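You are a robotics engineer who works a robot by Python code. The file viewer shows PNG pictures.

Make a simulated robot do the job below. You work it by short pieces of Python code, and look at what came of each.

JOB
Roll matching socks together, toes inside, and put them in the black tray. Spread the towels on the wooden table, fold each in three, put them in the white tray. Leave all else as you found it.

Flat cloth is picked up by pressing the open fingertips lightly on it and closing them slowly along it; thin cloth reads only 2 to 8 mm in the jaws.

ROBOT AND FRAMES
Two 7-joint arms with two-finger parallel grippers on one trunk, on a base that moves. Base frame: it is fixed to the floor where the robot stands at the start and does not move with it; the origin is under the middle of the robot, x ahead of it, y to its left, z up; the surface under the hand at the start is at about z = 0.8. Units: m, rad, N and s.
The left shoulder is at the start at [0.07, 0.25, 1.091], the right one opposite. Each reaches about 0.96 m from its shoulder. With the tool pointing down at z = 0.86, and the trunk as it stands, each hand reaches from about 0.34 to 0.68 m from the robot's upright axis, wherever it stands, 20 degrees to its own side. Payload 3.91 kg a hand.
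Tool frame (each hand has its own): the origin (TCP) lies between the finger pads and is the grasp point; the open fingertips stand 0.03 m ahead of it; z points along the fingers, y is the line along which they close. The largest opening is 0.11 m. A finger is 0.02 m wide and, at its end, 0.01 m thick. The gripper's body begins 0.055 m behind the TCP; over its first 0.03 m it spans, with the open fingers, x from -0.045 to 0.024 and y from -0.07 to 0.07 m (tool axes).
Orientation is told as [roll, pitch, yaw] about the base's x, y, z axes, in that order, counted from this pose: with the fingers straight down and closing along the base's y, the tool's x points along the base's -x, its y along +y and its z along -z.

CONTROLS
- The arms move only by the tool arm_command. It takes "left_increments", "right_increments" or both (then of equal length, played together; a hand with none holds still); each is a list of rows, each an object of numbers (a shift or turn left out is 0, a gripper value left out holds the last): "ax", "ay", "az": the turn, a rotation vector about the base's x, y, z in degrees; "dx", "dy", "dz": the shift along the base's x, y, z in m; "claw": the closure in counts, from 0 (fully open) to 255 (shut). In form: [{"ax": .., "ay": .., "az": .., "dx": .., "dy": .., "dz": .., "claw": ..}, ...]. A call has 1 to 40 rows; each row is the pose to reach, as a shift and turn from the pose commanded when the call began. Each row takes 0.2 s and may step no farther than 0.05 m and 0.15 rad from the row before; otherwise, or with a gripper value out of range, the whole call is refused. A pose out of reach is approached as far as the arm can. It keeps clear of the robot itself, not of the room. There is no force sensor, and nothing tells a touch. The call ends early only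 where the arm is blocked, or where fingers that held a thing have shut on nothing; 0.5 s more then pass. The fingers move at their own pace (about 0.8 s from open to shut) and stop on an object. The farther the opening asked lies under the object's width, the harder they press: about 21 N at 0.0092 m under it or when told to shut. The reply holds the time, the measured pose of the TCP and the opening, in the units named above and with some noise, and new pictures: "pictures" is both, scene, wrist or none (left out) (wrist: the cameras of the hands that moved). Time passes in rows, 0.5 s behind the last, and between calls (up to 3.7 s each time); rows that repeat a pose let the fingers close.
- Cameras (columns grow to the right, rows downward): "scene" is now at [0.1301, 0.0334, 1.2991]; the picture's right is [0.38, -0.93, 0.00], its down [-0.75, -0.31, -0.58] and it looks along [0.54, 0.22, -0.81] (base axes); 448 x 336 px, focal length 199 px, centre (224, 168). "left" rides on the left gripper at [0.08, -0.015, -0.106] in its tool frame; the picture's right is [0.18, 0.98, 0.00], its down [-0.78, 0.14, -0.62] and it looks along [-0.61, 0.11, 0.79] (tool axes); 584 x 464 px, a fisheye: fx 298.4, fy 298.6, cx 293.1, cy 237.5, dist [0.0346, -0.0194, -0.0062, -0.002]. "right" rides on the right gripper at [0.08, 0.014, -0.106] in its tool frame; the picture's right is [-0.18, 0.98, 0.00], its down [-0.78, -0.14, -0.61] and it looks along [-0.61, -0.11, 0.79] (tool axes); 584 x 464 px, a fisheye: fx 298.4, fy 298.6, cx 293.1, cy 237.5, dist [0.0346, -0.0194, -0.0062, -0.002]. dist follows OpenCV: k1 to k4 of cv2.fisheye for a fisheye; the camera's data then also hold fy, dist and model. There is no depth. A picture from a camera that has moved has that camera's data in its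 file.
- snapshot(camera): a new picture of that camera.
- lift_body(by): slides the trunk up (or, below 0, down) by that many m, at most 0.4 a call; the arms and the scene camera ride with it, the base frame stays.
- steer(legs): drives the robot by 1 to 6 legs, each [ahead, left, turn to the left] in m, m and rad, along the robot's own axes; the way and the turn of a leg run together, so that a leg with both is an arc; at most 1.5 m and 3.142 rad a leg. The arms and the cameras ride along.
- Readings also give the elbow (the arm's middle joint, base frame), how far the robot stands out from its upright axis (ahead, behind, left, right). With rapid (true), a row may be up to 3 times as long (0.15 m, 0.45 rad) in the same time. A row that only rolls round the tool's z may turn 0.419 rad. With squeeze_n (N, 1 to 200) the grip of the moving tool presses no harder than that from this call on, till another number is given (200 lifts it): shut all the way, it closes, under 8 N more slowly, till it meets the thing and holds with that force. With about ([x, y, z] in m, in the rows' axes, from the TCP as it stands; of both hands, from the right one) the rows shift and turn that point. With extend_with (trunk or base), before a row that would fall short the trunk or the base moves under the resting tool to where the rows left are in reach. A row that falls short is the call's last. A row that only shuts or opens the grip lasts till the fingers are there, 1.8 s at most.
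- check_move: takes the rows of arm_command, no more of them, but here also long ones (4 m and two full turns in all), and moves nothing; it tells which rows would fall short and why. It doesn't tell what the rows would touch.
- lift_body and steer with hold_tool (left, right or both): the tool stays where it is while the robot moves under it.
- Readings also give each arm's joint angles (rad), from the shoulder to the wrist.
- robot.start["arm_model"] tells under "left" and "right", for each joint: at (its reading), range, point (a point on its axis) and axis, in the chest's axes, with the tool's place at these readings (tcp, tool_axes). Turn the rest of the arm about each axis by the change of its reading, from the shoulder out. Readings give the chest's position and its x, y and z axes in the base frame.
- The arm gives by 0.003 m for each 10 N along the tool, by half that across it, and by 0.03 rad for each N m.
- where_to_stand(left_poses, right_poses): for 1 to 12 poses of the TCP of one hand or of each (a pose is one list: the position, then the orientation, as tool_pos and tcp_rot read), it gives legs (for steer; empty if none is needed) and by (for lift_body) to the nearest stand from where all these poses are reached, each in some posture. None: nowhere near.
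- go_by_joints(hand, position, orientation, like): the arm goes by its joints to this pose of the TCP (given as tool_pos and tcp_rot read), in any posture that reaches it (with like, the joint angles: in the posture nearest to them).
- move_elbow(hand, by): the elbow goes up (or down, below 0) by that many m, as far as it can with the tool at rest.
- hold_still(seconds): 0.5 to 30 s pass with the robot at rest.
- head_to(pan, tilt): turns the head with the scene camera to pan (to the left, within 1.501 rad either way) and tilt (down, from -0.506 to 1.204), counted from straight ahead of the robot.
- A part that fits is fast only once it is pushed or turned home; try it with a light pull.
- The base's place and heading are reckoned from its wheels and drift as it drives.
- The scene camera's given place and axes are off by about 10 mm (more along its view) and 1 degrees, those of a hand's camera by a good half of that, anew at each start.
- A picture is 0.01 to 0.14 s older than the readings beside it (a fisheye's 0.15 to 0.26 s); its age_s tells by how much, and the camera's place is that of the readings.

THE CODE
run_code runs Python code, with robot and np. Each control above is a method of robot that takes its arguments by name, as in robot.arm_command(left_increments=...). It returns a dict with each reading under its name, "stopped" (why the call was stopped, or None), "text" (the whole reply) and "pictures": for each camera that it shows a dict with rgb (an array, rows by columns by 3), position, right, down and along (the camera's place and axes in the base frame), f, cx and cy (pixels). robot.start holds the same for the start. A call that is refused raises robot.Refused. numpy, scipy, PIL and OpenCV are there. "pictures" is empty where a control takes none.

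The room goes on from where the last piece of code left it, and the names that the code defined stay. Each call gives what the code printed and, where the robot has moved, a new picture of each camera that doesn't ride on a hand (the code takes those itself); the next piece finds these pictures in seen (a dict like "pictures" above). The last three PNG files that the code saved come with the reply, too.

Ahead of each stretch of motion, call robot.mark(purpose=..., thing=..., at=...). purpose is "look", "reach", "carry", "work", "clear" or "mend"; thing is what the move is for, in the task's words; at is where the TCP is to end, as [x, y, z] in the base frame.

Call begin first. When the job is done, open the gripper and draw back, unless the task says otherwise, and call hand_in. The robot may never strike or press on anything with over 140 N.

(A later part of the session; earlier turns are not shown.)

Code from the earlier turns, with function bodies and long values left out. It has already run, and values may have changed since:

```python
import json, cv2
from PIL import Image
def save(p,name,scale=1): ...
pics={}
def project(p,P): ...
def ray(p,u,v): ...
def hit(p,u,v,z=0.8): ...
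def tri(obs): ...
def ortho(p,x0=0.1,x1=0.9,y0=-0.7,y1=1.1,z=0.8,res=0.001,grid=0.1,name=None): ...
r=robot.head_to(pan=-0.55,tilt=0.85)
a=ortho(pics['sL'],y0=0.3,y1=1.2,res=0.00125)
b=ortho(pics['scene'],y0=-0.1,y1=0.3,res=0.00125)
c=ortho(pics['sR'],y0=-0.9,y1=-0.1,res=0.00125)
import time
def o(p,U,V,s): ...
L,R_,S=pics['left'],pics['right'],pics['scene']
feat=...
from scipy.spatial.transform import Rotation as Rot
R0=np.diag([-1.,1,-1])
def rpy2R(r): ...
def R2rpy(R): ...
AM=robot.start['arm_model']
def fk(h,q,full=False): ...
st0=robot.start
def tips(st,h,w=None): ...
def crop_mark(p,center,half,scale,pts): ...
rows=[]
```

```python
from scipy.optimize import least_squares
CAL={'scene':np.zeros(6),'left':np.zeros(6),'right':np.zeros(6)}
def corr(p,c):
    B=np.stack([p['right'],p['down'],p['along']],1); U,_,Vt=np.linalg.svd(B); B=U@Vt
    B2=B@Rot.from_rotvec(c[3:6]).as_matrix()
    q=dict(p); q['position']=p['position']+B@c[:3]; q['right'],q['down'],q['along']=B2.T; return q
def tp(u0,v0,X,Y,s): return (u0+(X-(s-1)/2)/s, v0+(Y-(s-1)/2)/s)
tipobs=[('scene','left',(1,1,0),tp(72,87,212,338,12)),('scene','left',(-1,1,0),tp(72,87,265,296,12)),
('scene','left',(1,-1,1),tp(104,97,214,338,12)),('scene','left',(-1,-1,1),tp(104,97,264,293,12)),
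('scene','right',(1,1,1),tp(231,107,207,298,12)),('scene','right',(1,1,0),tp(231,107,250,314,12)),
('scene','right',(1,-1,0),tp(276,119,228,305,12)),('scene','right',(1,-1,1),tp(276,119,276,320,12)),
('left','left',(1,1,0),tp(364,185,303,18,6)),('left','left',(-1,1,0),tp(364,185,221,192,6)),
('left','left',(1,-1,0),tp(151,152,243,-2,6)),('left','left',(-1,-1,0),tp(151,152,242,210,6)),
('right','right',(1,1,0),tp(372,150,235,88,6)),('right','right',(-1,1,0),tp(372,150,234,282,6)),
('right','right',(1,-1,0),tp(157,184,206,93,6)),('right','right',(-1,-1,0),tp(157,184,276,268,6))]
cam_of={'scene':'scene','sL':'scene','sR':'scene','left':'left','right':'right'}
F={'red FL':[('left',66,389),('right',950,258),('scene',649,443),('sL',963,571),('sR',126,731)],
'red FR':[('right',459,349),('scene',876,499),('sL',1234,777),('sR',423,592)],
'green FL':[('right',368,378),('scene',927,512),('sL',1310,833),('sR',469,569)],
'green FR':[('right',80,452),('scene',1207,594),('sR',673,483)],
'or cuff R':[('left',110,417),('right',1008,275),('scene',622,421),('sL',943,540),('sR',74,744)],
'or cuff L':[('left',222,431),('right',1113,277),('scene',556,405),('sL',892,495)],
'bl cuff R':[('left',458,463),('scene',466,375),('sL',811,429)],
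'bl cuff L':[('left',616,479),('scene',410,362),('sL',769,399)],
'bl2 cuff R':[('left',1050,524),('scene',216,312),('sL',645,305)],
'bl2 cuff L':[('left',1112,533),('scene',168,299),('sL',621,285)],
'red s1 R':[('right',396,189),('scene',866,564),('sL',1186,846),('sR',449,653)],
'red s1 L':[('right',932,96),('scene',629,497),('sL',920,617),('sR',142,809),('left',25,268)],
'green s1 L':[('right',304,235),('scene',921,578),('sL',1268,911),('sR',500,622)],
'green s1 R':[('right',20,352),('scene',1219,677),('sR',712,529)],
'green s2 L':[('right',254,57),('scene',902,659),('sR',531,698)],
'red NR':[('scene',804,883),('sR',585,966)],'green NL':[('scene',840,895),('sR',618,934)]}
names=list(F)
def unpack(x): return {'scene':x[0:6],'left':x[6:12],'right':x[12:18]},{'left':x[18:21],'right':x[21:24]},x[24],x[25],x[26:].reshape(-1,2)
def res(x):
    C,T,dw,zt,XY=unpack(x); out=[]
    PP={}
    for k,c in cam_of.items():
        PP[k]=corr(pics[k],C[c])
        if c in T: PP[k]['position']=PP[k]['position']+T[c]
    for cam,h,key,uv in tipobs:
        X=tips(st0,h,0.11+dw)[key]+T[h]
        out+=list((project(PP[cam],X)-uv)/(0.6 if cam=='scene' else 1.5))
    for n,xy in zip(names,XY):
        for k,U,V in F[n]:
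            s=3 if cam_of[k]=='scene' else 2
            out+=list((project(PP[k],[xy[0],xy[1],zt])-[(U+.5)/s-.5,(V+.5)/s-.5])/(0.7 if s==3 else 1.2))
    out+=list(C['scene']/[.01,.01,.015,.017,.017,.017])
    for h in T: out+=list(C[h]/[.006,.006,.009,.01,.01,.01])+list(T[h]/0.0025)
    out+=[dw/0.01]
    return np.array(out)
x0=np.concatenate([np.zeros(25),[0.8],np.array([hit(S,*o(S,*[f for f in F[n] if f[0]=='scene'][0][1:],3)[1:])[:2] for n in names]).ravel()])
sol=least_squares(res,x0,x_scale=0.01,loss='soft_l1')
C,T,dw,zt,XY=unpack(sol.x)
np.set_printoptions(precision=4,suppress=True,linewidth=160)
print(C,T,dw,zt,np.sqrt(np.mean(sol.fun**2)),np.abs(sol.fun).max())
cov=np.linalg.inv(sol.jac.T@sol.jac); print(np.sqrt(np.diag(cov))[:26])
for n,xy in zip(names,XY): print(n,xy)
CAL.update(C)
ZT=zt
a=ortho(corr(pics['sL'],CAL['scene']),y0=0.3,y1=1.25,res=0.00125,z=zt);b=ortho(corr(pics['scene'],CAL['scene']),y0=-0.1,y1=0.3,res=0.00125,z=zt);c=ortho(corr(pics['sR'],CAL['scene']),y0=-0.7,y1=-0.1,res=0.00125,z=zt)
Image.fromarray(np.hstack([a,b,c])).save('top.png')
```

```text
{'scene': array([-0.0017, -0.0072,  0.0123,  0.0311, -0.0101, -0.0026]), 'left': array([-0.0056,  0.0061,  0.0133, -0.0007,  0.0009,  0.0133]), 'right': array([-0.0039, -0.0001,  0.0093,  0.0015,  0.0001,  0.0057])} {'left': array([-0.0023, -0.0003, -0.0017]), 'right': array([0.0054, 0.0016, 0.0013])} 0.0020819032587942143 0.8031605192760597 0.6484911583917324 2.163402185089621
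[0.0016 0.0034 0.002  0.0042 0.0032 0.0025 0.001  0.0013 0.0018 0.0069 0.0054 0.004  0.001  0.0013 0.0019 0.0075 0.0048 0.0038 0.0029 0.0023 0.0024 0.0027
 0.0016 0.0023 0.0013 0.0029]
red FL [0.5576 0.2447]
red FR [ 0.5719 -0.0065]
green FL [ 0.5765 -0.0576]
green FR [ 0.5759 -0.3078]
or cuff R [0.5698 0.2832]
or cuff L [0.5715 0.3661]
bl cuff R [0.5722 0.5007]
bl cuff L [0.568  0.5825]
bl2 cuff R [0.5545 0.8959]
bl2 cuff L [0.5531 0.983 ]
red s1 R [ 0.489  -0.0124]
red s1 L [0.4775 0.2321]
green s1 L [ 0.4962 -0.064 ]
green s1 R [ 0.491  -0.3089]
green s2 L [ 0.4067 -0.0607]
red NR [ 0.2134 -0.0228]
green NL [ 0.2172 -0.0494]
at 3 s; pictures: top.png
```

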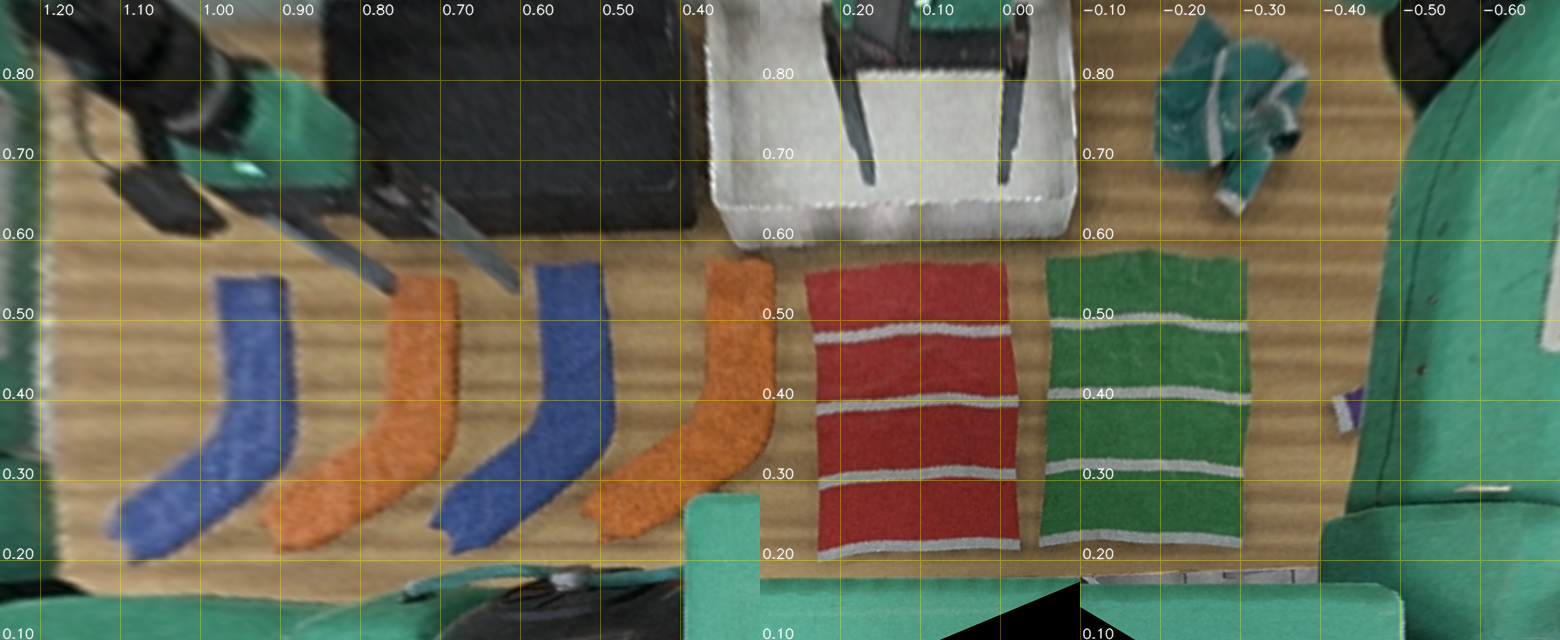

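```python
def skew(a): return np.array([[0,-a[2],a[1]],[a[2],0,-a[0]],[-a[1],a[0],0]])
_A={h:[(np.array(AM[h]['axis'][i])/np.linalg.norm(AM[h]['axis'][i]),np.array(AM[h]['point'][i]),AM[h]['at'][i]) for i in range(7)] for h in AM}
_K={h:[(skew(a),skew(a)@skew(a)) for a,_,_ in _A[h]] for h in AM}
def _on(M):
    U,_,Vt=np.linalg.svd(M); return U@Vt
_T={h:(np.array(AM[h]['tcp']),_on(np.array(AM[h]['tool_axes']).T)) for h in AM}
I3=np.eye(3)
def fk(h,q,full=False):
    Rr=I3; t=np.zeros(3); pts=np.zeros((7,3));axs=np.zeros((7,3))
    for i in range(7):
        a,p,at=_A[h][i]; K,K2=_K[h][i]; d=q[i]-at
        pts[i]=Rr@p+t; axs[i]=Rr@a
        Rr=Rr@(I3+np.sin(d)*K+(1-np.cos(d))*K2); t=pts[i]-Rr@p
    P=Rr@_T[h][0]+t; Ro=Rr@_T[h][1]
    return (P,Ro,pts,axs) if full else (P,Ro)
LIM=np.array(AM['left']['range'])
def Rz(a): return Rot.from_euler('z',a).as_matrix()
def chest_of(base,dz=0): 
    Rc=Rz(base[2]); return np.array([base[0],base[1],1.0901+dz])+Rc@np.array([0.0035,0.0032,0]),Rc
def ik(h,P,Rm,q0,chest,it=60,w=0.02):
    Pc=chest[1].T@(np.asarray(P)-chest[0]); Rc=chest[1].T@Rm; q=np.array(q0,float)
    mid=LIM.mean(1); hw=(LIM[:,1]-LIM[:,0])/2
    for k in range(it):
        p,R,pts,axs=fk(h,q,True)
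        e=np.concatenate([Pc-p,0.3*Rot.from_matrix(Rc@R.T).as_rotvec()])
        J=np.vstack([np.cross(axs,p-pts).T,0.3*axs.T])
        Jp=J.T@np.linalg.inv(J@J.T+1e-4*np.eye(6))
        g=-w*((q-mid)/hw)**7*(k<it-10)*5
        dq=Jp@e+(np.eye(7)-Jp@J)@g
        dq*=min(1,0.3/max(1e-9,np.abs(dq).max()))
        q=np.clip(q+dq,LIM[:,0]+0.01,LIM[:,1]-0.01)
    return q,np.linalg.norm(e),np.min(np.minimum(q-LIM[:,0],LIM[:,1]-q))
def Rtool(yaw,tilt=0,lean=0):
    # yaw: heading (deg) of the tool's -x; tilt about that heading axis (deg); lean about the closing axis (deg, + = fingers point ahead)
    return Rz(np.radians(yaw))@Rot.from_euler('x',tilt,degrees=True).as_matrix()@Rot.from_euler('y',-lean,degrees=True).as_matrix()@R0
qL=st0['left_joint angles'];qR=st0['right_joint angles']
for base in[(-0.12,0.8,0),(-0.15,0.82,0),(-0.15,0.78,0.15)]:
  for dz in[0,0.12]:
    ch=chest_of(base,dz); print(base,dz)
    for h,P,yaw,q0 in[('right',(0.53,0.54,0.83),90,qR),('right',(0.515,0.94,0.83),90,qR),('left',(0.265,0.655,0.83),35,qL),('left',(0.25,1.06,0.83),35,qL)]:
        q,e,m=ik(h,P,Rtool(yaw),q0,ch); print('  ',h,P,q.round(2),round(e,4),round(m,2))
sl=corr(pics['sL'],CAL['scene'])
a=ortho(corr(pics['left'],CAL['left']),x0=0.2,x1=0.65,y0=0.25,y1=0.85,res=0.0006,z=0.803,grid=0.05,name='a.png')
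```

```text
(-0.12, 0.8, 0) 0
   right (0.53, 0.54, 0.83) [ 1.47  0.75 -1.61  1.53  1.51 -1.47 -0.79] 0.0 0.54
   right (0.515, 0.94, 0.83) [ 1.48 -0.11 -1.63  1.03  1.52 -1.48 -0.43] 0.0 0.3
   left (0.265, 0.655, 0.83) [ 1.38 -0.03 -1.6   1.8   1.38 -1.59  2.44] 0.0 0.37
   left (0.25, 1.06, 0.83) [ 0.95  1.11 -1.14  2.43  1.3  -1.68  1.85] 0.0 0.09
(-0.12, 0.8, 0) 0.12
   right (0.53, 0.54, 0.83) [ 1.28  0.7  -1.62  1.42  1.38 -1.31 -0.82] 0.0 0.69
   right (0.515, 0.94, 0.83) [ 1.28 -0.15 -1.64  0.89  1.36 -1.37 -0.5 ] 0.0 0.25
   left (0.265, 0.655, 0.83) [ 1.   -0.02 -1.54  1.69  1.01 -1.67  2.28] 0.0 0.34
   left (0.25, 1.06, 0.83) [ 0.51  1.02 -1.    2.29  0.95 -1.6   1.72] 0.0 0.22
(-0.15, 0.82, 0) 0
   right (0.53, 0.54, 0.83) [ 1.47  0.72 -1.6   1.4   1.51 -1.47 -0.89] 0.0 0.54
   right (0.515, 0.94, 0.83) [ 1.48 -0.1  -1.62  0.95  1.52 -1.49 -0.52] 0.0 0.3
   left (0.265, 0.655, 0.83) [ 1.38 -0.07 -1.58  1.68  1.38 -1.59  2.36] 0.0 0.33
   left (0.25, 1.06, 0.83) [ 1.06  1.03 -1.23  2.34  1.31 -1.67  1.86] 0.0 0.17
(-0.15, 0.82, 0) 0.12
   right (0.53, 0.54, 0.83) [ 1.28  0.67 -1.6   1.29  1.41 -1.31 -0.92] 0.0 0.69
   right (0.515, 0.94, 0.83) [ 1.28 -0.15 -1.63  0.79  1.37 -1.37 -0.6 ] 0.0 0.25
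   left (0.265, 0.655, 0.83) [ 1.01 -0.07 -1.52  1.57  1.01 -1.65  2.21] 0.0 0.34
   left (0.25, 1.06, 0.83) [ 0.62  0.95 -1.08  2.21  0.98 -1.61  1.73] 0.0 0.3
(-0.15, 0.78, 0.15) 0
   right (0.53, 0.54, 0.83) [ 1.46  0.9  -1.59  1.55  1.5  -1.47 -0.76] 0.0 0.54
   right (0.515, 0.94, 0.83) [ 1.48  0.03 -1.63  1.04  1.52 -1.48 -0.41] 0.0 0.44
   left (0.265, 0.655, 0.83) [ 1.39 -0.13 -1.6   1.67  1.39 -1.58  2.26] 0.0 0.27
   left (0.25, 1.06, 0.83) [ 1.15  0.94 -1.31  2.23  1.33 -1.65  1.71] 0.0 0.28
(-0.15, 0.78, 0.15) 0.12
   right (0.53, 0.54, 0.83) [ 1.26  0.84 -1.6   1.45  1.39 -1.29 -0.79] 0.0 0.71
   right (0.515, 0.94, 0.83) [ 1.29 -0.02 -1.63  0.9   1.38 -1.36 -0.48] 0.0 0.39
   left (0.265, 0.655, 0.83) [ 1.02 -0.12 -1.56  1.56  1.03 -1.63  2.12] 0.0 0.28
   left (0.25, 1.06, 0.83) [ 0.74  0.86 -1.15  2.11  1.01 -1.61  1.58] 0.0 0.4
at 3 s; pictures: a.png
```

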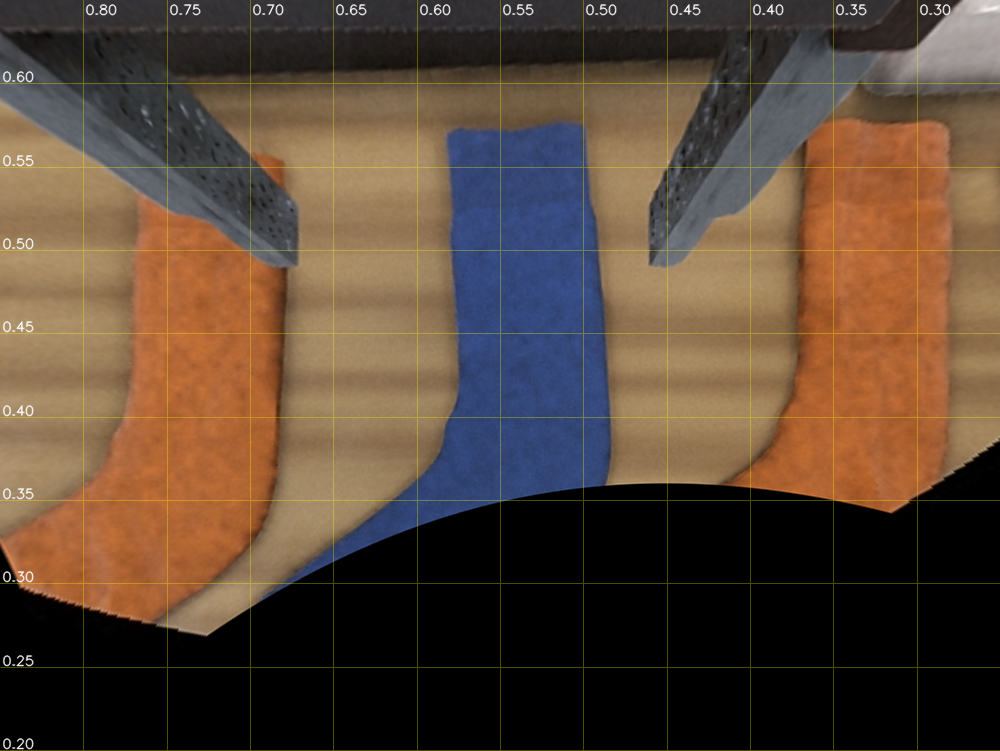

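```python
robot.mark(purpose='reach',thing='blue socks',at=[0.30,1.35,1.05])
t0=time.time()
r=robot.lift_body(by=0.10)
r=robot.steer(legs=[[-0.15,0.12,0],[0,0.68,0]])
print(r['text'])
r=robot.head_to(pan=0.0,tilt=0.95)
ST=r
def cam(name):
    p=robot.snapshot(camera=name)['pictures'][name]; return corr(p,CAL[name])
s=corr(r['pictures']['scene'],CAL['scene']); pics['s1']=s
save(s,'s.png',3)
ortho(s,x0=0.1,x1=0.95,y0=0.2,y1=1.3,res=0.001,z=0.803,name='top.png')
print(time.time()-t0)
```

```text
time: 10.4
left_tool_pos: [0.2975, 1.3573, 1.0486]
left_tcp_rot: [-0.005, -0.002, 0.01]
left_gripper_width: 0.11
left_joint angles: [0.508, 1.552, -0.36, 1.894, 1.604, -1.712, 0.34]
left_elbow: [-0.0599, 1.4561, 1.1859]
right_tool_pos: [0.3786, 0.8741, 1.0662]
right_tcp_rot: [-0.004, 0.011, 0.007]
right_gripper_width: 0.11
right_joint angles: [1.625, 0.168, -1.457, 1.621, 1.637, -1.695, 1.459]
right_elbow: [0.3171, 0.51, 1.213]
trunk travel left (down, up): [-0.625, 0.315]
robot x, y, heading: [-0.1475, 0.81, 0.002]
stands out: [0.58, 0.29, 0.72, 0.36]
chest position: [-0.147, 0.8072, 1.1891]
chest axes: [[1.0, 0.0039, -0.0034], [-0.0039, 1.0, -0.0011], [0.0034, 0.0011, 1.0]]
head pan, tilt: [-0.548, 0.848]
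7.2011048793792725
at 12 s; pictures: scene, s.png, top.png
```

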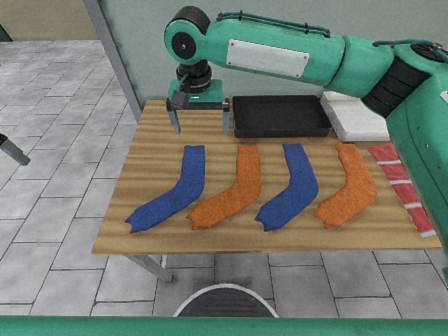

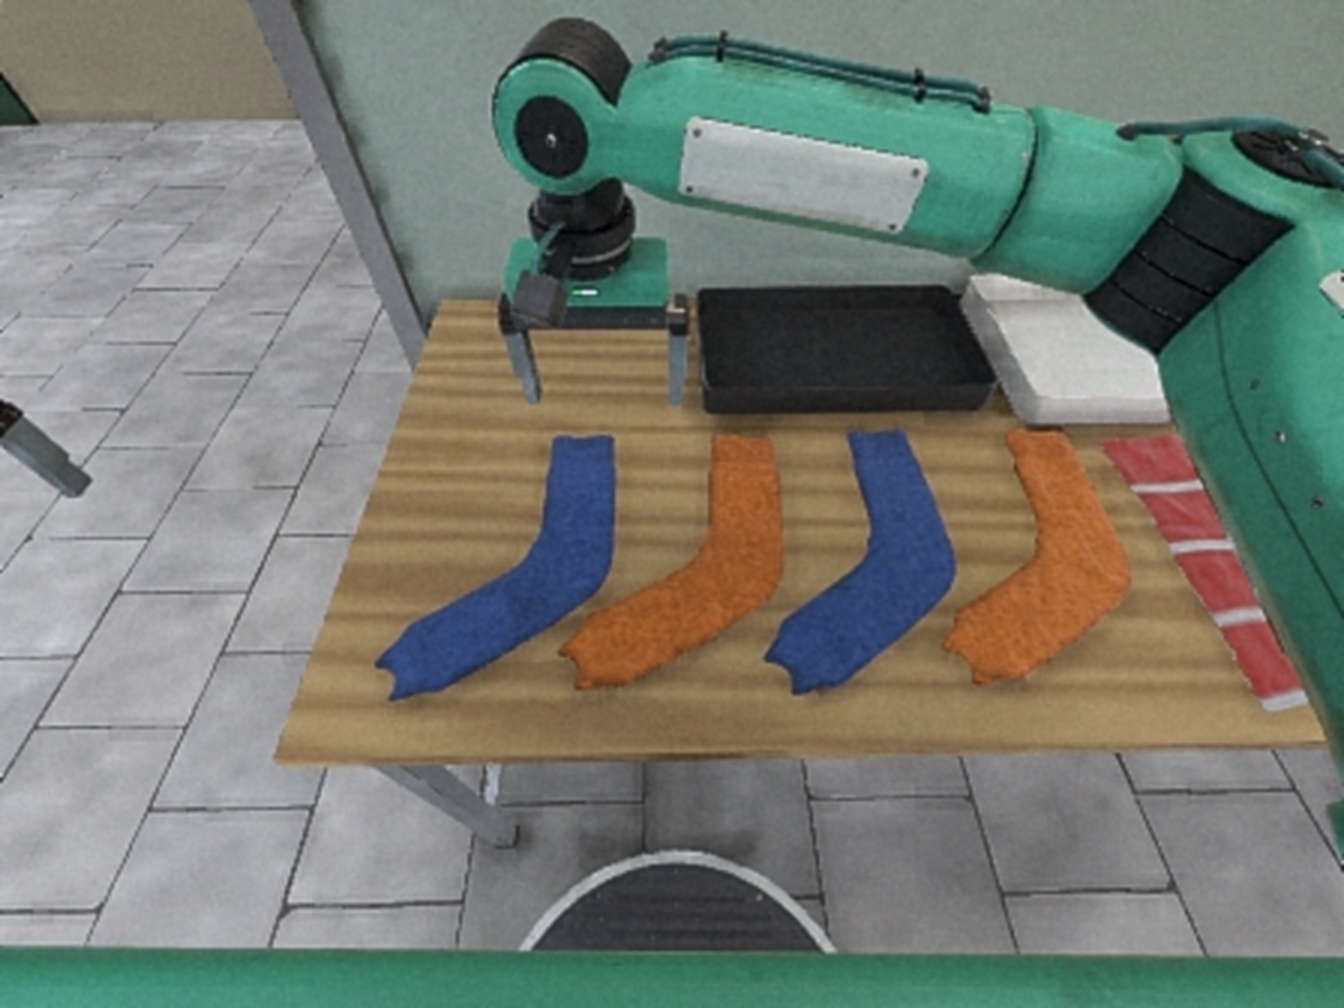

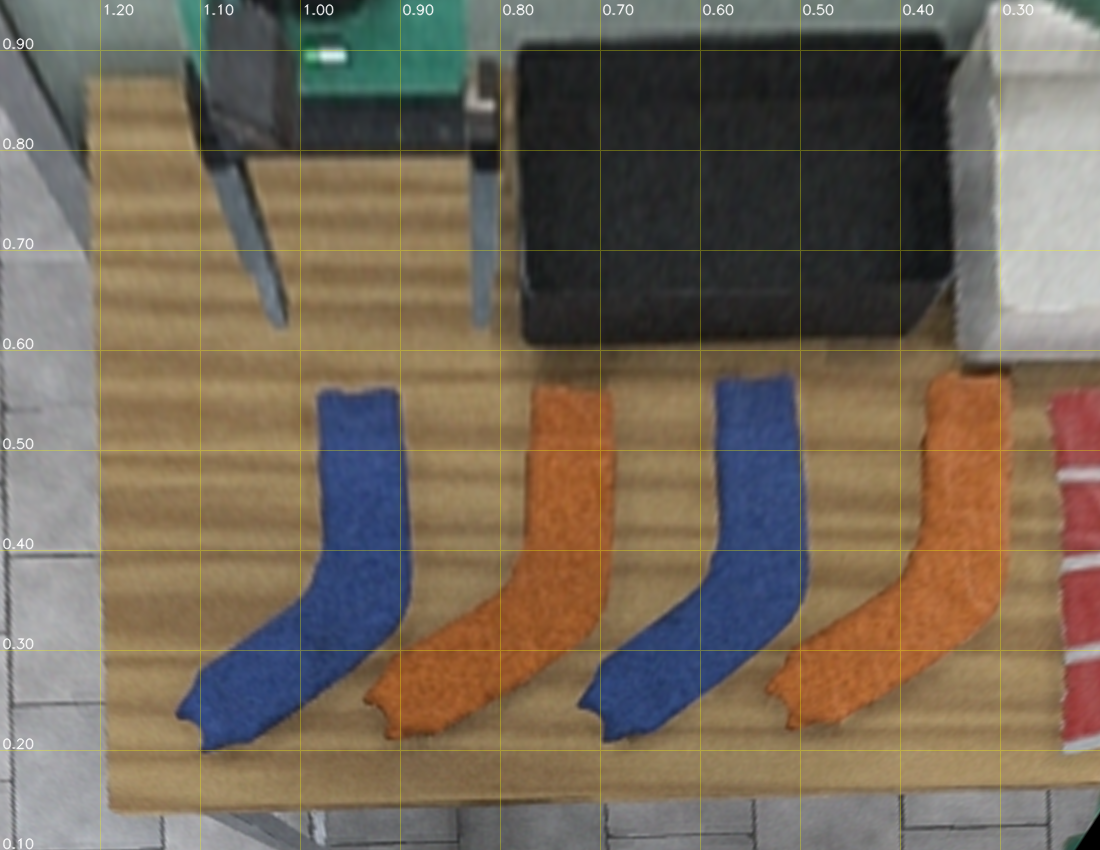

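```python
from scipy.spatial.transform import Slerp
CMD={}; CLAW={'left':0,'right':0}
def meas(h,st=None):
    st=st or ST; return np.array(st[h+'_tool_pos']),rpy2R(st[h+'_tcp_rot'])
def sync(hs=('left','right')):
    for h in hs: CMD[h]=meas(h)
sync()
def w2c(w): return float(np.clip(255*(1-w/0.11),0,255))
def c2w(c): return 0.11*(1-c/255)
def dense(h,wps,smooth=0):
    # wps: list of (pos, R or None, width or None); returns finely sampled path
    P,Rm=CMD[h]; w=c2w(CLAW[h]); out=[(P,Rm,w)]
    for p,R2,w2 in wps:
        p=P if p is None else np.array(p,float); R2=Rm if R2 is None else R2; w2=w if w2 is None else w2
        rv=Rot.from_matrix(R2@Rm.T).as_rotvec()
        for t in np.linspace(0,1,41)[1:]:
            out.append((P+(p-P)*t,Rot.from_rotvec(rv*t).as_matrix()@Rm,w+(w2-w)*t))
        P,Rm,w=p,R2,w2
    if smooth:
        A=np.array([x[0] for x in out]); n=len(A); B=A.copy()
        for i in range(n):
            k=min(smooth,i,n-1-i); B[i]=A[i-k:i+k+1].mean(0)
        out=[(B[i],out[i][1],out[i][2]) for i in range(n)]
    return out
def plan(left=None,right=None,v=0.04,wv=0.125,gv=0.025,smooth=0,ease=True):
    D={h:dense(h,w,smooth) for h,w in(('left',left),('right',right)) if w}
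    n=max(len(d) for d in D.values())
    for h in D: D[h]+= [D[h][-1]]*(n-len(D[h]))
    cost=np.zeros(n-1)
    for d in D.values():
        for i in range(n-1):
            c=max(np.linalg.norm(d[i+1][0]-d[i][0])/v,Rot.from_matrix(d[i+1][1]@d[i][1].T).magnitude()/wv,abs(d[i+1][2]-d[i][2])/gv)
            cost[i]=max(cost[i],c)
    s=np.concatenate([[0],np.cumsum(cost+1e-9)]); tot=s[-1]
    N=max(1,int(np.ceil(tot-1e-6)))
    if ease and tot>2: N+=1; wts=np.ones(N); wts[0]=wts[-1]=0.5
    else: wts=np.ones(N)
    ts=np.cumsum(wts)/wts.sum()*tot
    out={}
    for h,d in D.items():
        seq=[]
        for t in ts:
            f=np.interp(t,s,np.arange(n)); i=min(int(f),n-2); a=f-i
            Rm=Rot.from_rotvec(a*Rot.from_matrix(d[i+1][1]@d[i][1].T).as_rotvec()).as_matrix()@d[i][1]
            seq.append((d[i][0]*(1-a)+d[i+1][0]*a,Rm,d[i][2]*(1-a)+d[i+1][2]*a))
        out[h]=seq
    return out
def rows_of(h,seq):
    P0,Rm0=CMD[h]; rows=[]
    for p,Rm,w in seq:
        rv=np.degrees(Rot.from_matrix(Rm@Rm0.T).as_rotvec()); d=p-P0
        rows.append(dict(dx=float(d[0]),dy=float(d[1]),dz=float(d[2]),ax=float(rv[0]),ay=float(rv[1]),az=float(rv[2]),claw=int(round(w2c(w)))))
    return rows
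def check(pl):
    n=len(next(iter(pl.values()))); idx=np.unique(np.linspace(0,n-1,min(n,40)).round().astype(int))
    r=robot.check_move(**{h+'_increments':rows_of(h,[s[i] for i in idx]) for h,s in pl.items()}); return r['text']
def show(hs=('left','right')):
    for h in hs:
        P,Rm=meas(h); print(h,P,'err',(P-CMD[h][0]),'rot err %.3f'%Rot.from_matrix(Rm@CMD[h][1].T).magnitude(),'w',ST[h+'_gripper_width'],'q',np.round(ST[h+'_joint angles'],2))
def run(pl,quiet=False,**kw):
    global ST
    n=len(next(iter(pl.values())))
    for i in range(0,n,40):
        r=robot.arm_command(**{h+'_increments':rows_of(h,s[i:i+40]) for h,s in pl.items()},**kw); ST=r
        for h,s in pl.items():
            e=s[min(i+40,n)-1]; CMD[h]=(e[0],e[1]); CLAW[h]=int(round(w2c(e[2])))
        bad=r['stopped'] or any(np.linalg.norm(meas(h)[0]-CMD[h][0])>0.015 for h in pl)
        if bad:
            print('STOPPED',r['stopped']); print(r['text']); sync(list(pl)); raise RuntimeError('move fell short')
    if not quiet: show(list(pl))
    return r
def go(left=None,right=None,v=0.04,wv=0.125,gv=0.025,smooth=0,ease=True,quiet=False,**kw):
    return run(plan(left,right,v,wv,gv,smooth,ease),quiet,**kw)
pl=plan(left=[((0.29,0.85,1.0),Rtool(25),0.08),((0.262,0.662,0.90),Rtool(35),0.056)],
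        right=[((0.50,0.58,1.0),Rtool(70),0.08),((0.535,0.543,0.90),Rtool(90),0.056)],smooth=15)
print(len(pl['left']),check(pl))
```

```text
20 every row is in reach
at 12 s; pictures: scene
```

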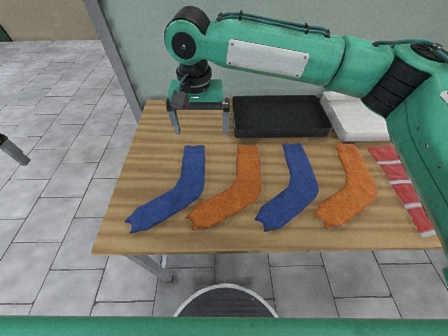

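```python
robot.mark(purpose='reach',thing='blue sock',at=[0.262,0.662,0.90])
t0=time.time(); run(pl); print(time.time()-t0)
def look(box=None,z=0.803,res=0.0006,cams=('left','right'),grid=0.05):
    global PIC
    PIC={c:cam(c) for c in('scene',)+tuple(cams)}
    save(PIC['scene'],'s.png',3)
    if cams:
        Image.fromarray(np.hstack([cv2.resize(PIC[c]['rgb'],None,fx=1.5,fy=1.5,interpolation=cv2.INTER_CUBIC) for c in cams])).save('h.png')
    if box:
        Image.fromarray(np.hstack([ortho(PIC[c],*box,z=z,res=res,grid=grid) for c in PIC])).save('top.png')
look((0.15,0.62,0.44,0.80),res=0.0007)
```

```text
left [0.2603 0.6611 0.9017] err [-0.0017 -0.0009  0.0017] rot err 0.005 w 0.055 q [ 1.26 -0.02 -1.55  1.74  1.27 -1.65  2.35]
right [0.534  0.5417 0.9006] err [-0.001  -0.0013  0.0006] rot err 0.005 w 0.0554 q [ 1.4   0.69 -1.54  1.39  1.45 -1.46 -0.86]
4.3990185260772705
at 17 s; pictures: scene, s.png, h.png, top.png
```

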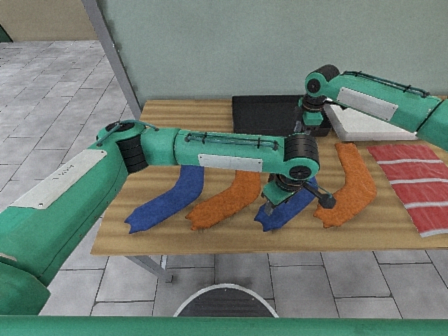

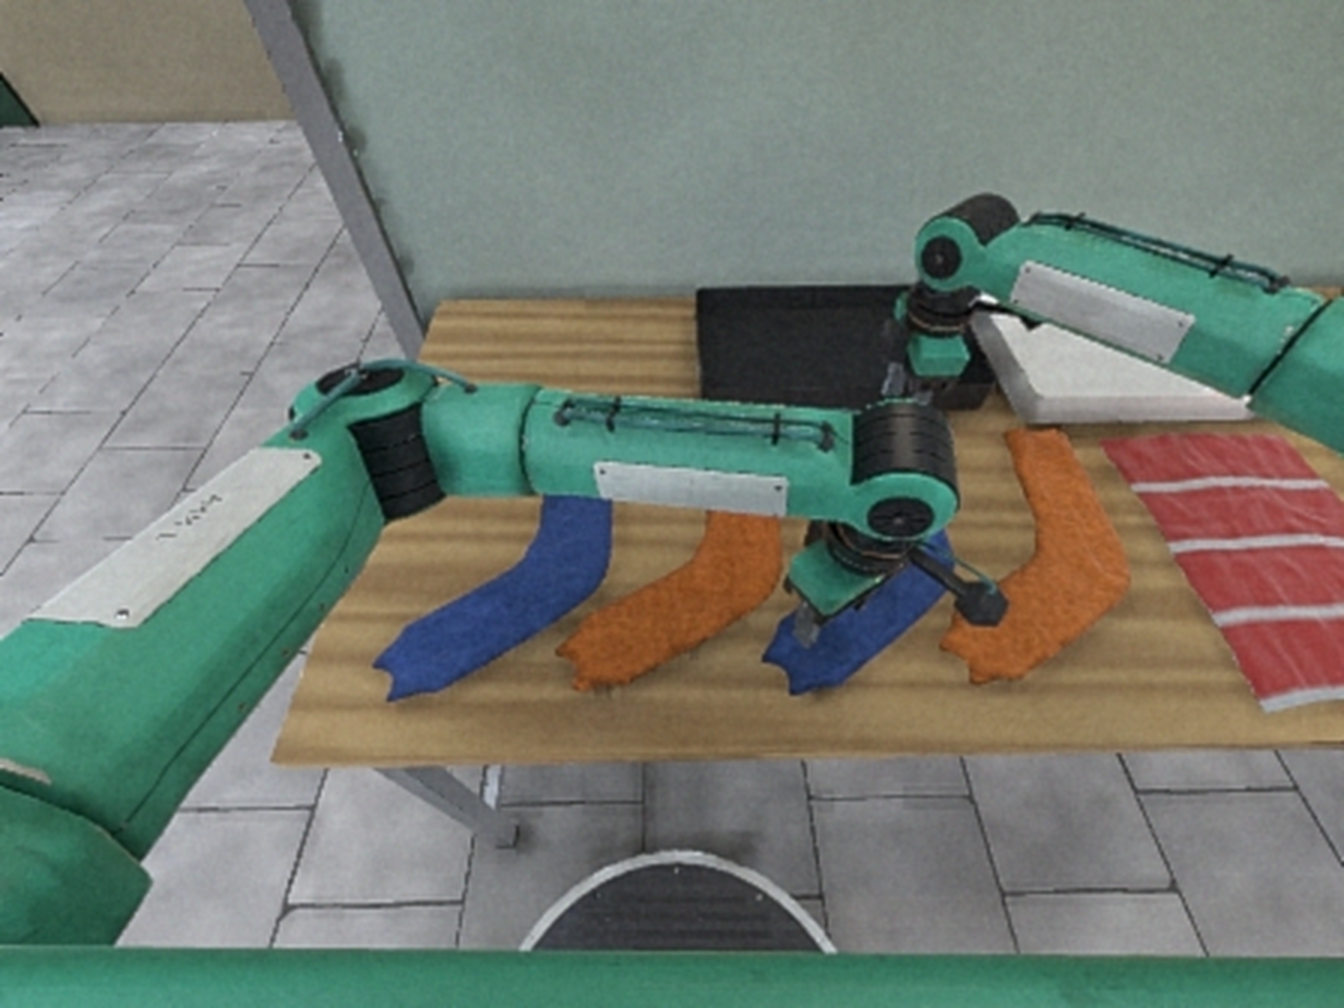

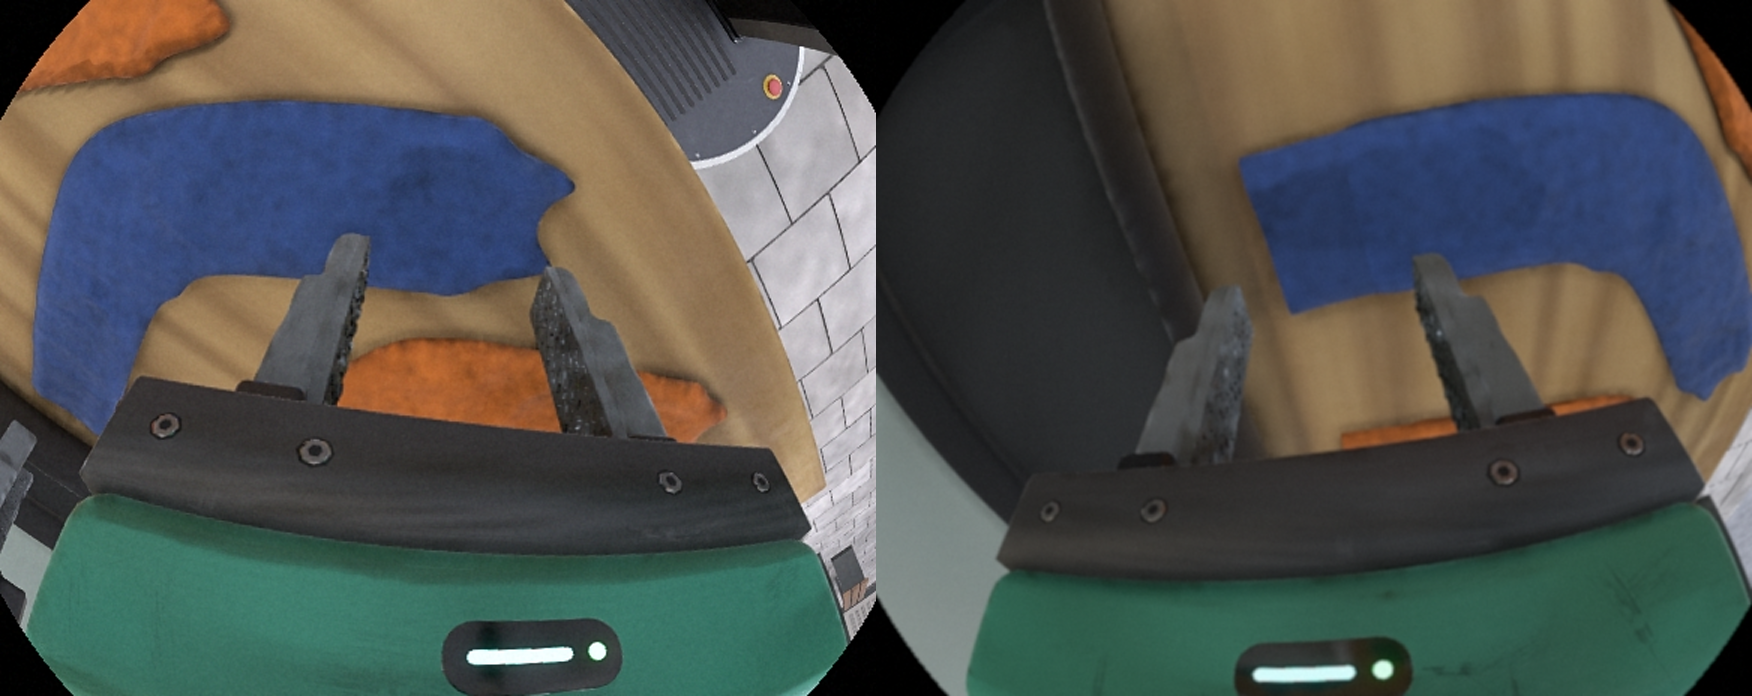

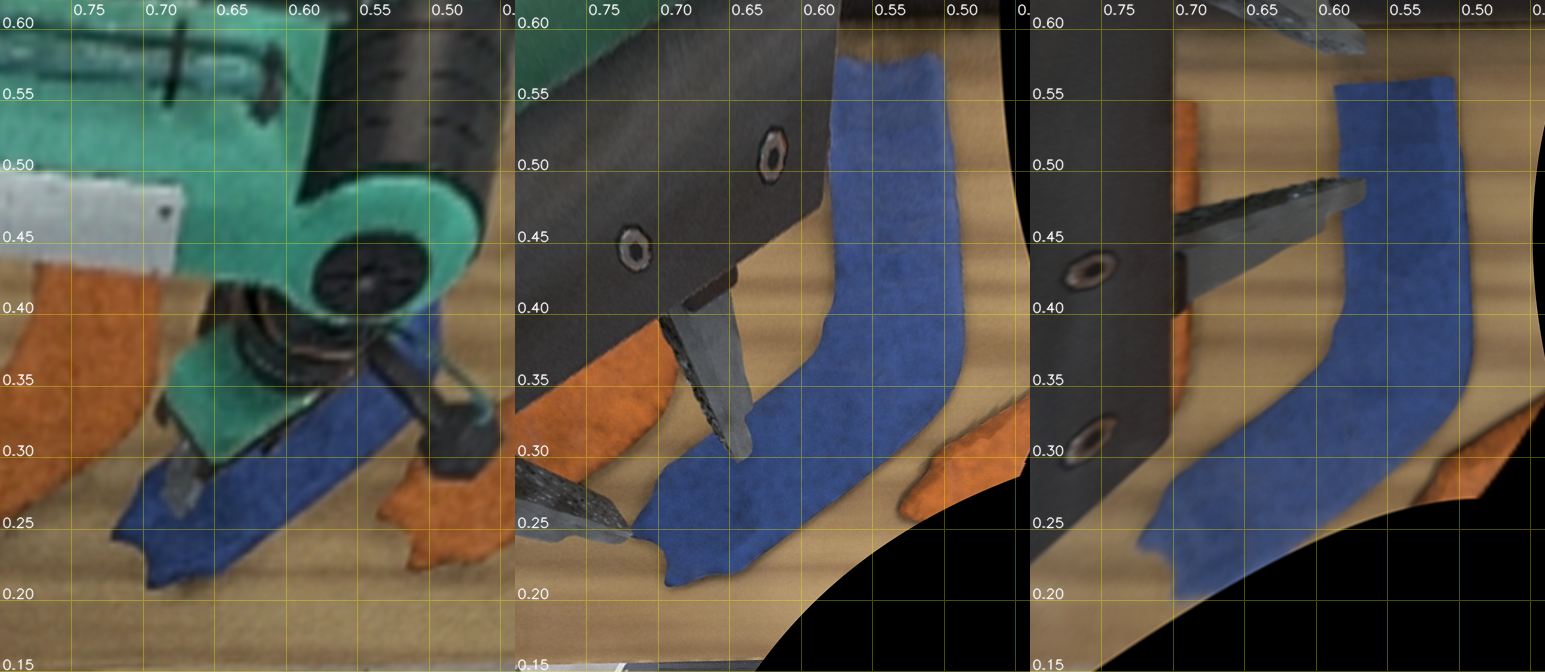

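```python
robot.mark(purpose='reach',thing='blue sock',at=[0.260,0.662,0.832])
go(left=[((0.261,0.662,0.832),None,None)],right=[((0.526,0.547,0.832),None,None)],v=0.025,squeeze_n=10)
look(None)
```

```text
left [0.259  0.6608 0.8334] err [-0.002  -0.0012  0.0014] rot err 0.005 w 0.055 q [ 1.18 -0.02 -1.64  1.68  1.18 -1.56  2.32]
right [0.5248 0.5463 0.8324] err [-0.0012 -0.0007  0.0004] rot err 0.006 w 0.0554 q [ 1.31  0.67 -1.58  1.36  1.4  -1.36 -0.85]
at 18 s; pictures: scene, s.png, h.png
```

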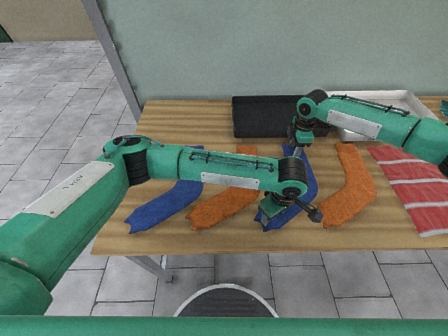

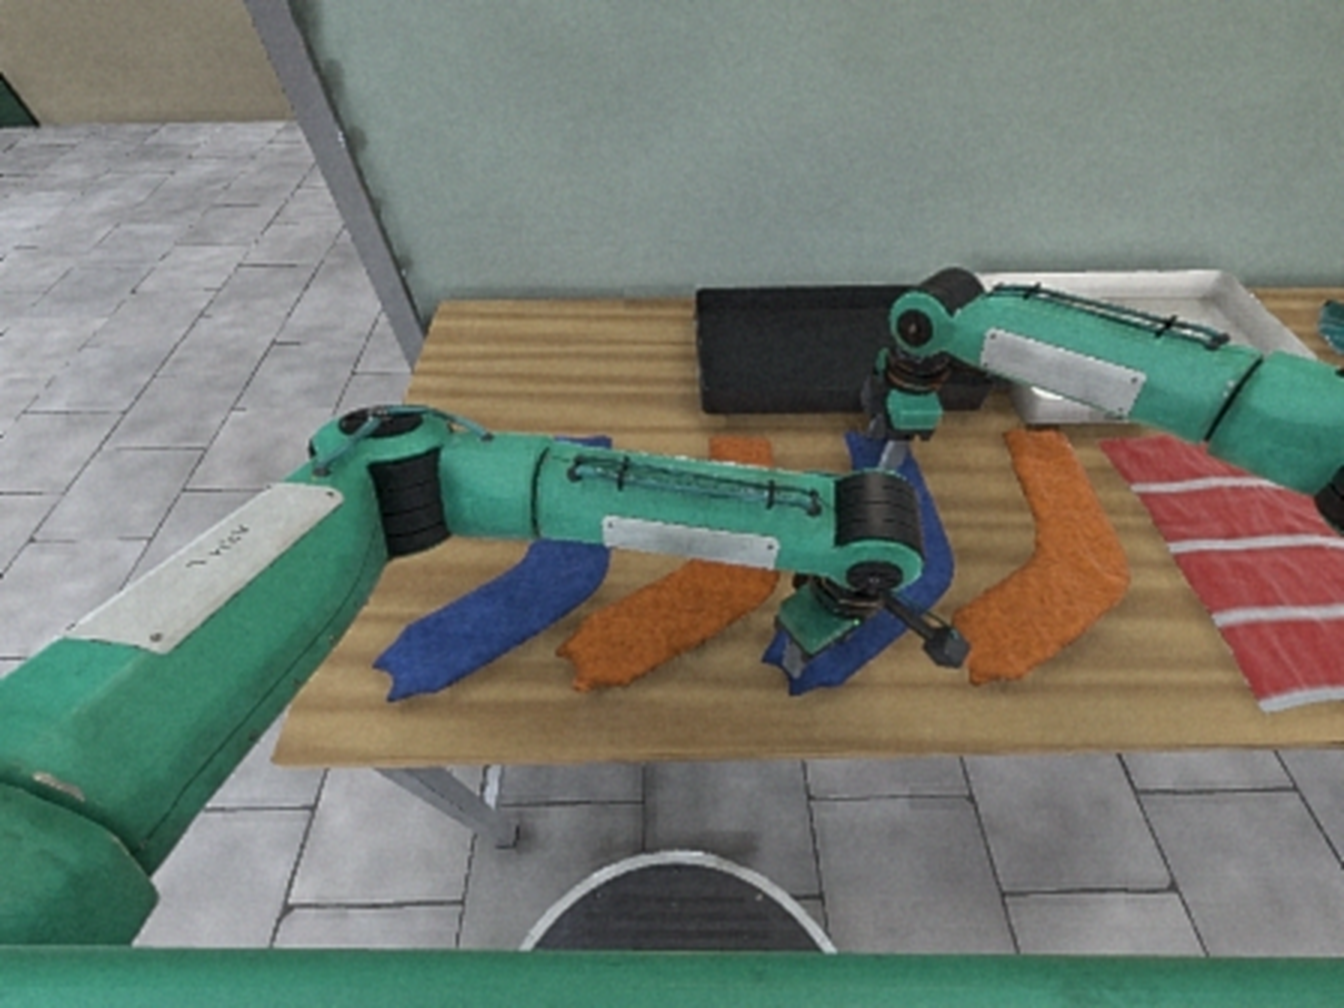

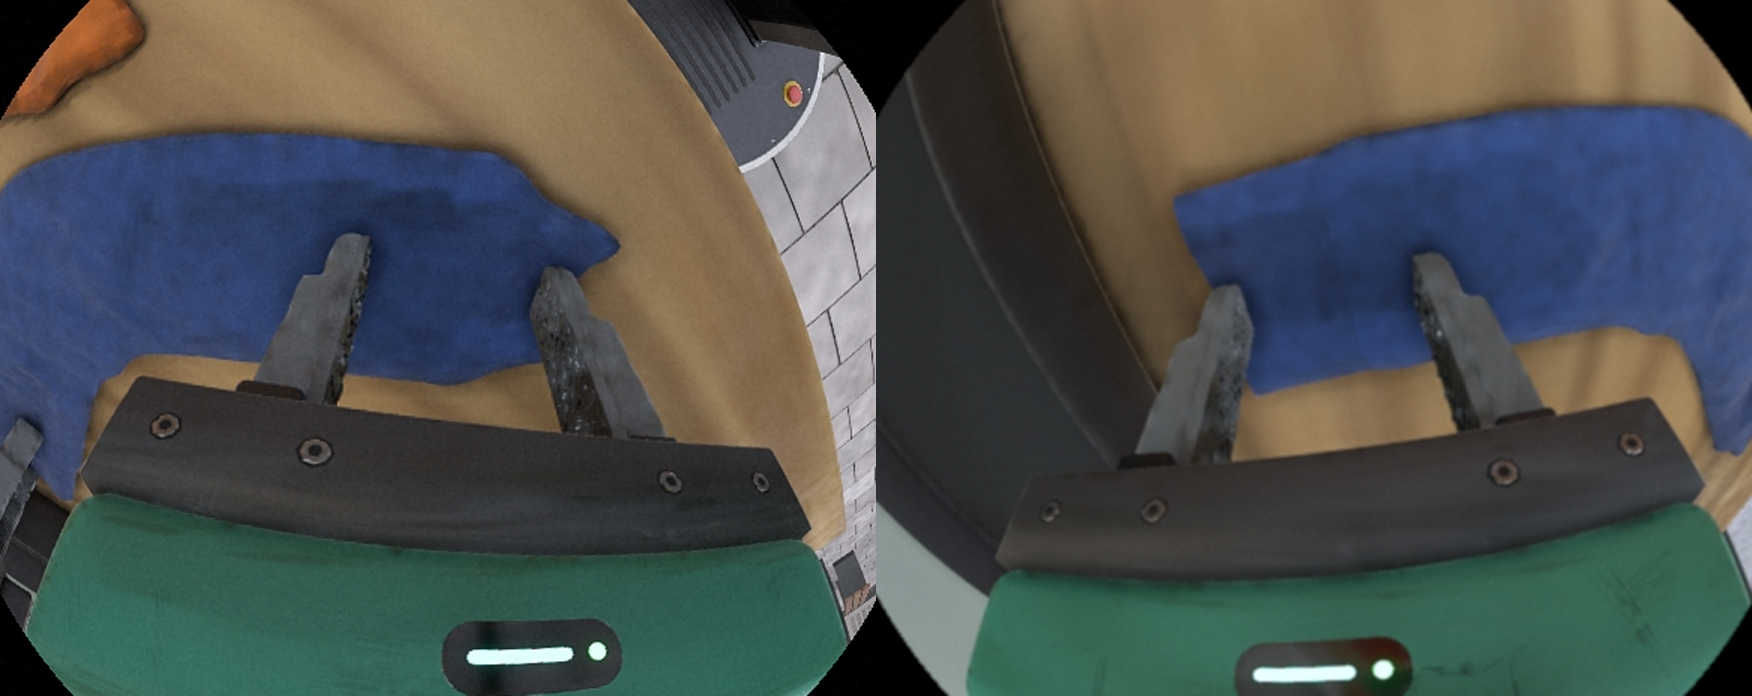

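```python
def shifted(p,d): q=dict(p); q['position']=p['position']+np.array(d); return q
Lh=shifted(PIC['left'],np.array([0.2603,0.6611,0.9017])-meas('left')[0]); Rh=shifted(PIC['right'],np.array([0.534,0.5417,0.9006])-meas('right')[0])
print(tri([o(Lh,574,186,1.5),o(PIC['left'],620,245,1.5)]))
print(tri([o(Lh,487,120,1.5),o(PIC['left'],503,156,1.5)]))
print(tri([o(Rh,364,158,1.5),o(PIC['right'],298,198,1.5)]))
print(tri([o(Rh,417,314,1.5),o(PIC['right'],379,394,1.5)]))
print(tri([o(Rh,830,400,1.5),o(PIC['right'],858,455,1.5)]))
```

```text
(array([0.2104, 0.7005, 0.7888]), [0.000431900811246059, 0.0004319008112460326])
(array([0.2207, 0.6463, 0.7915]), [0.0009346297200346003, 0.0009346297200346295])
(array([0.5659, 0.5029, 0.8002]), [0.000707360641703369, 0.0007073606417032769])
(array([0.5621, 0.5903, 0.7963]), [0.0019561059589618067, 0.00195610595896201])
(array([0.2083, 0.7557, 0.7814]), [0.0021774693845931655, 0.002177469384593028])
at 18 s; pictures: none, as the robot has not moved
```

```python
HIST=[]
def look(box=None,z=None,res=0.0006,cams=('left','right'),grid=0.05,scene=True,hs=1.5):
    global PIC
    z=ZT if z is None else z
    PIC={c:cam(c) for c in('scene',)+tuple(cams)}; HIST.append((ST,PIC))
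    if scene: save(PIC['scene'],'s.png',3)
    if cams:
        Image.fromarray(np.hstack([cv2.resize(PIC[c]['rgb'],None,fx=hs,fy=hs,interpolation=cv2.INTER_CUBIC) for c in cams])).save('h.png')
    if box:
        Image.fromarray(np.hstack([ortho(PIC[c],*box,z=z,res=res,grid=grid) for c in PIC])).save('top.png')
HIST.append((ST,PIC))
e0={h:meas(h)[0][2]-CMD[h][0][2] for h in CMD}
todo=['left','right']
for i in range(4):
    go(**{h:[(CMD[h][0]-[0,0,0.003],None,None)] for h in todo})
    todo=[h for h in todo if meas(h)[0][2]-CMD[h][0][2]-e0[h]<0.001]
    if not todo or i==1: break
look(None,scene=False)
```

```text
left [0.2592 0.6608 0.8327] err [-0.0018 -0.0012  0.0037] rot err 0.002 w 0.0548 q [ 1.18 -0.02 -1.64  1.68  1.17 -1.56  2.32]
right [0.5245 0.5461 0.8307] err [-0.0015 -0.0009  0.0017] rot err 0.005 w 0.0554 q [ 1.3   0.67 -1.58  1.36  1.4  -1.35 -0.85]
at 19 s; pictures: scene, h.png
```

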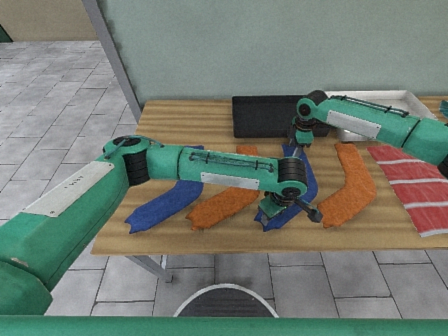

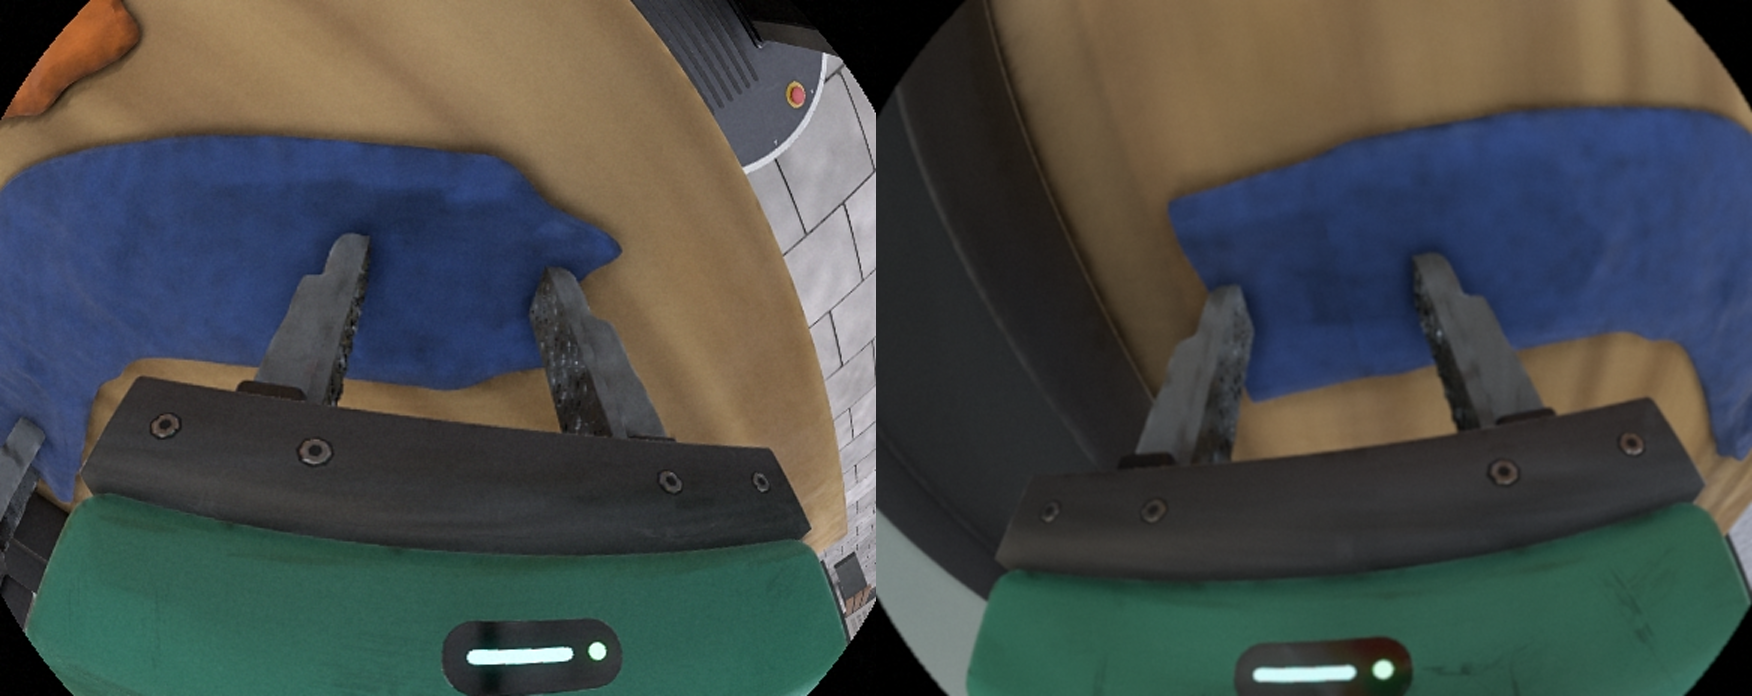

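```python
robot.mark(purpose='reach',thing='blue sock',at=[0.274,0.644,0.832])
df=np.array([0.574,-0.819,0]); dl=np.array([1.,0,0])
pl=plan(left=[(CMD['left'][0]+df*0.022+[0,0,0.001],None,0.0)],right=[(CMD['right'][0]-dl*0.022,None,0.0)],gv=0.008,ease=False)
for h in pl: pl[h]+=[pl[h][-1]]
run(pl,squeeze_n=12)
look(None,scene=False)
```

```text
left [0.2719 0.6431 0.833 ] err [-0.0017 -0.0009  0.003 ] rot err 0.003 w 0.0042 q [ 1.18 -0.06 -1.63  1.6   1.18 -1.55  2.28]
right [0.5023 0.5458 0.831 ] err [-0.0017 -0.0012  0.002 ] rot err 0.005 w 0.0046 q [ 1.3   0.71 -1.58  1.46  1.38 -1.35 -0.8 ]
at 21 s; pictures: scene, h.png
```

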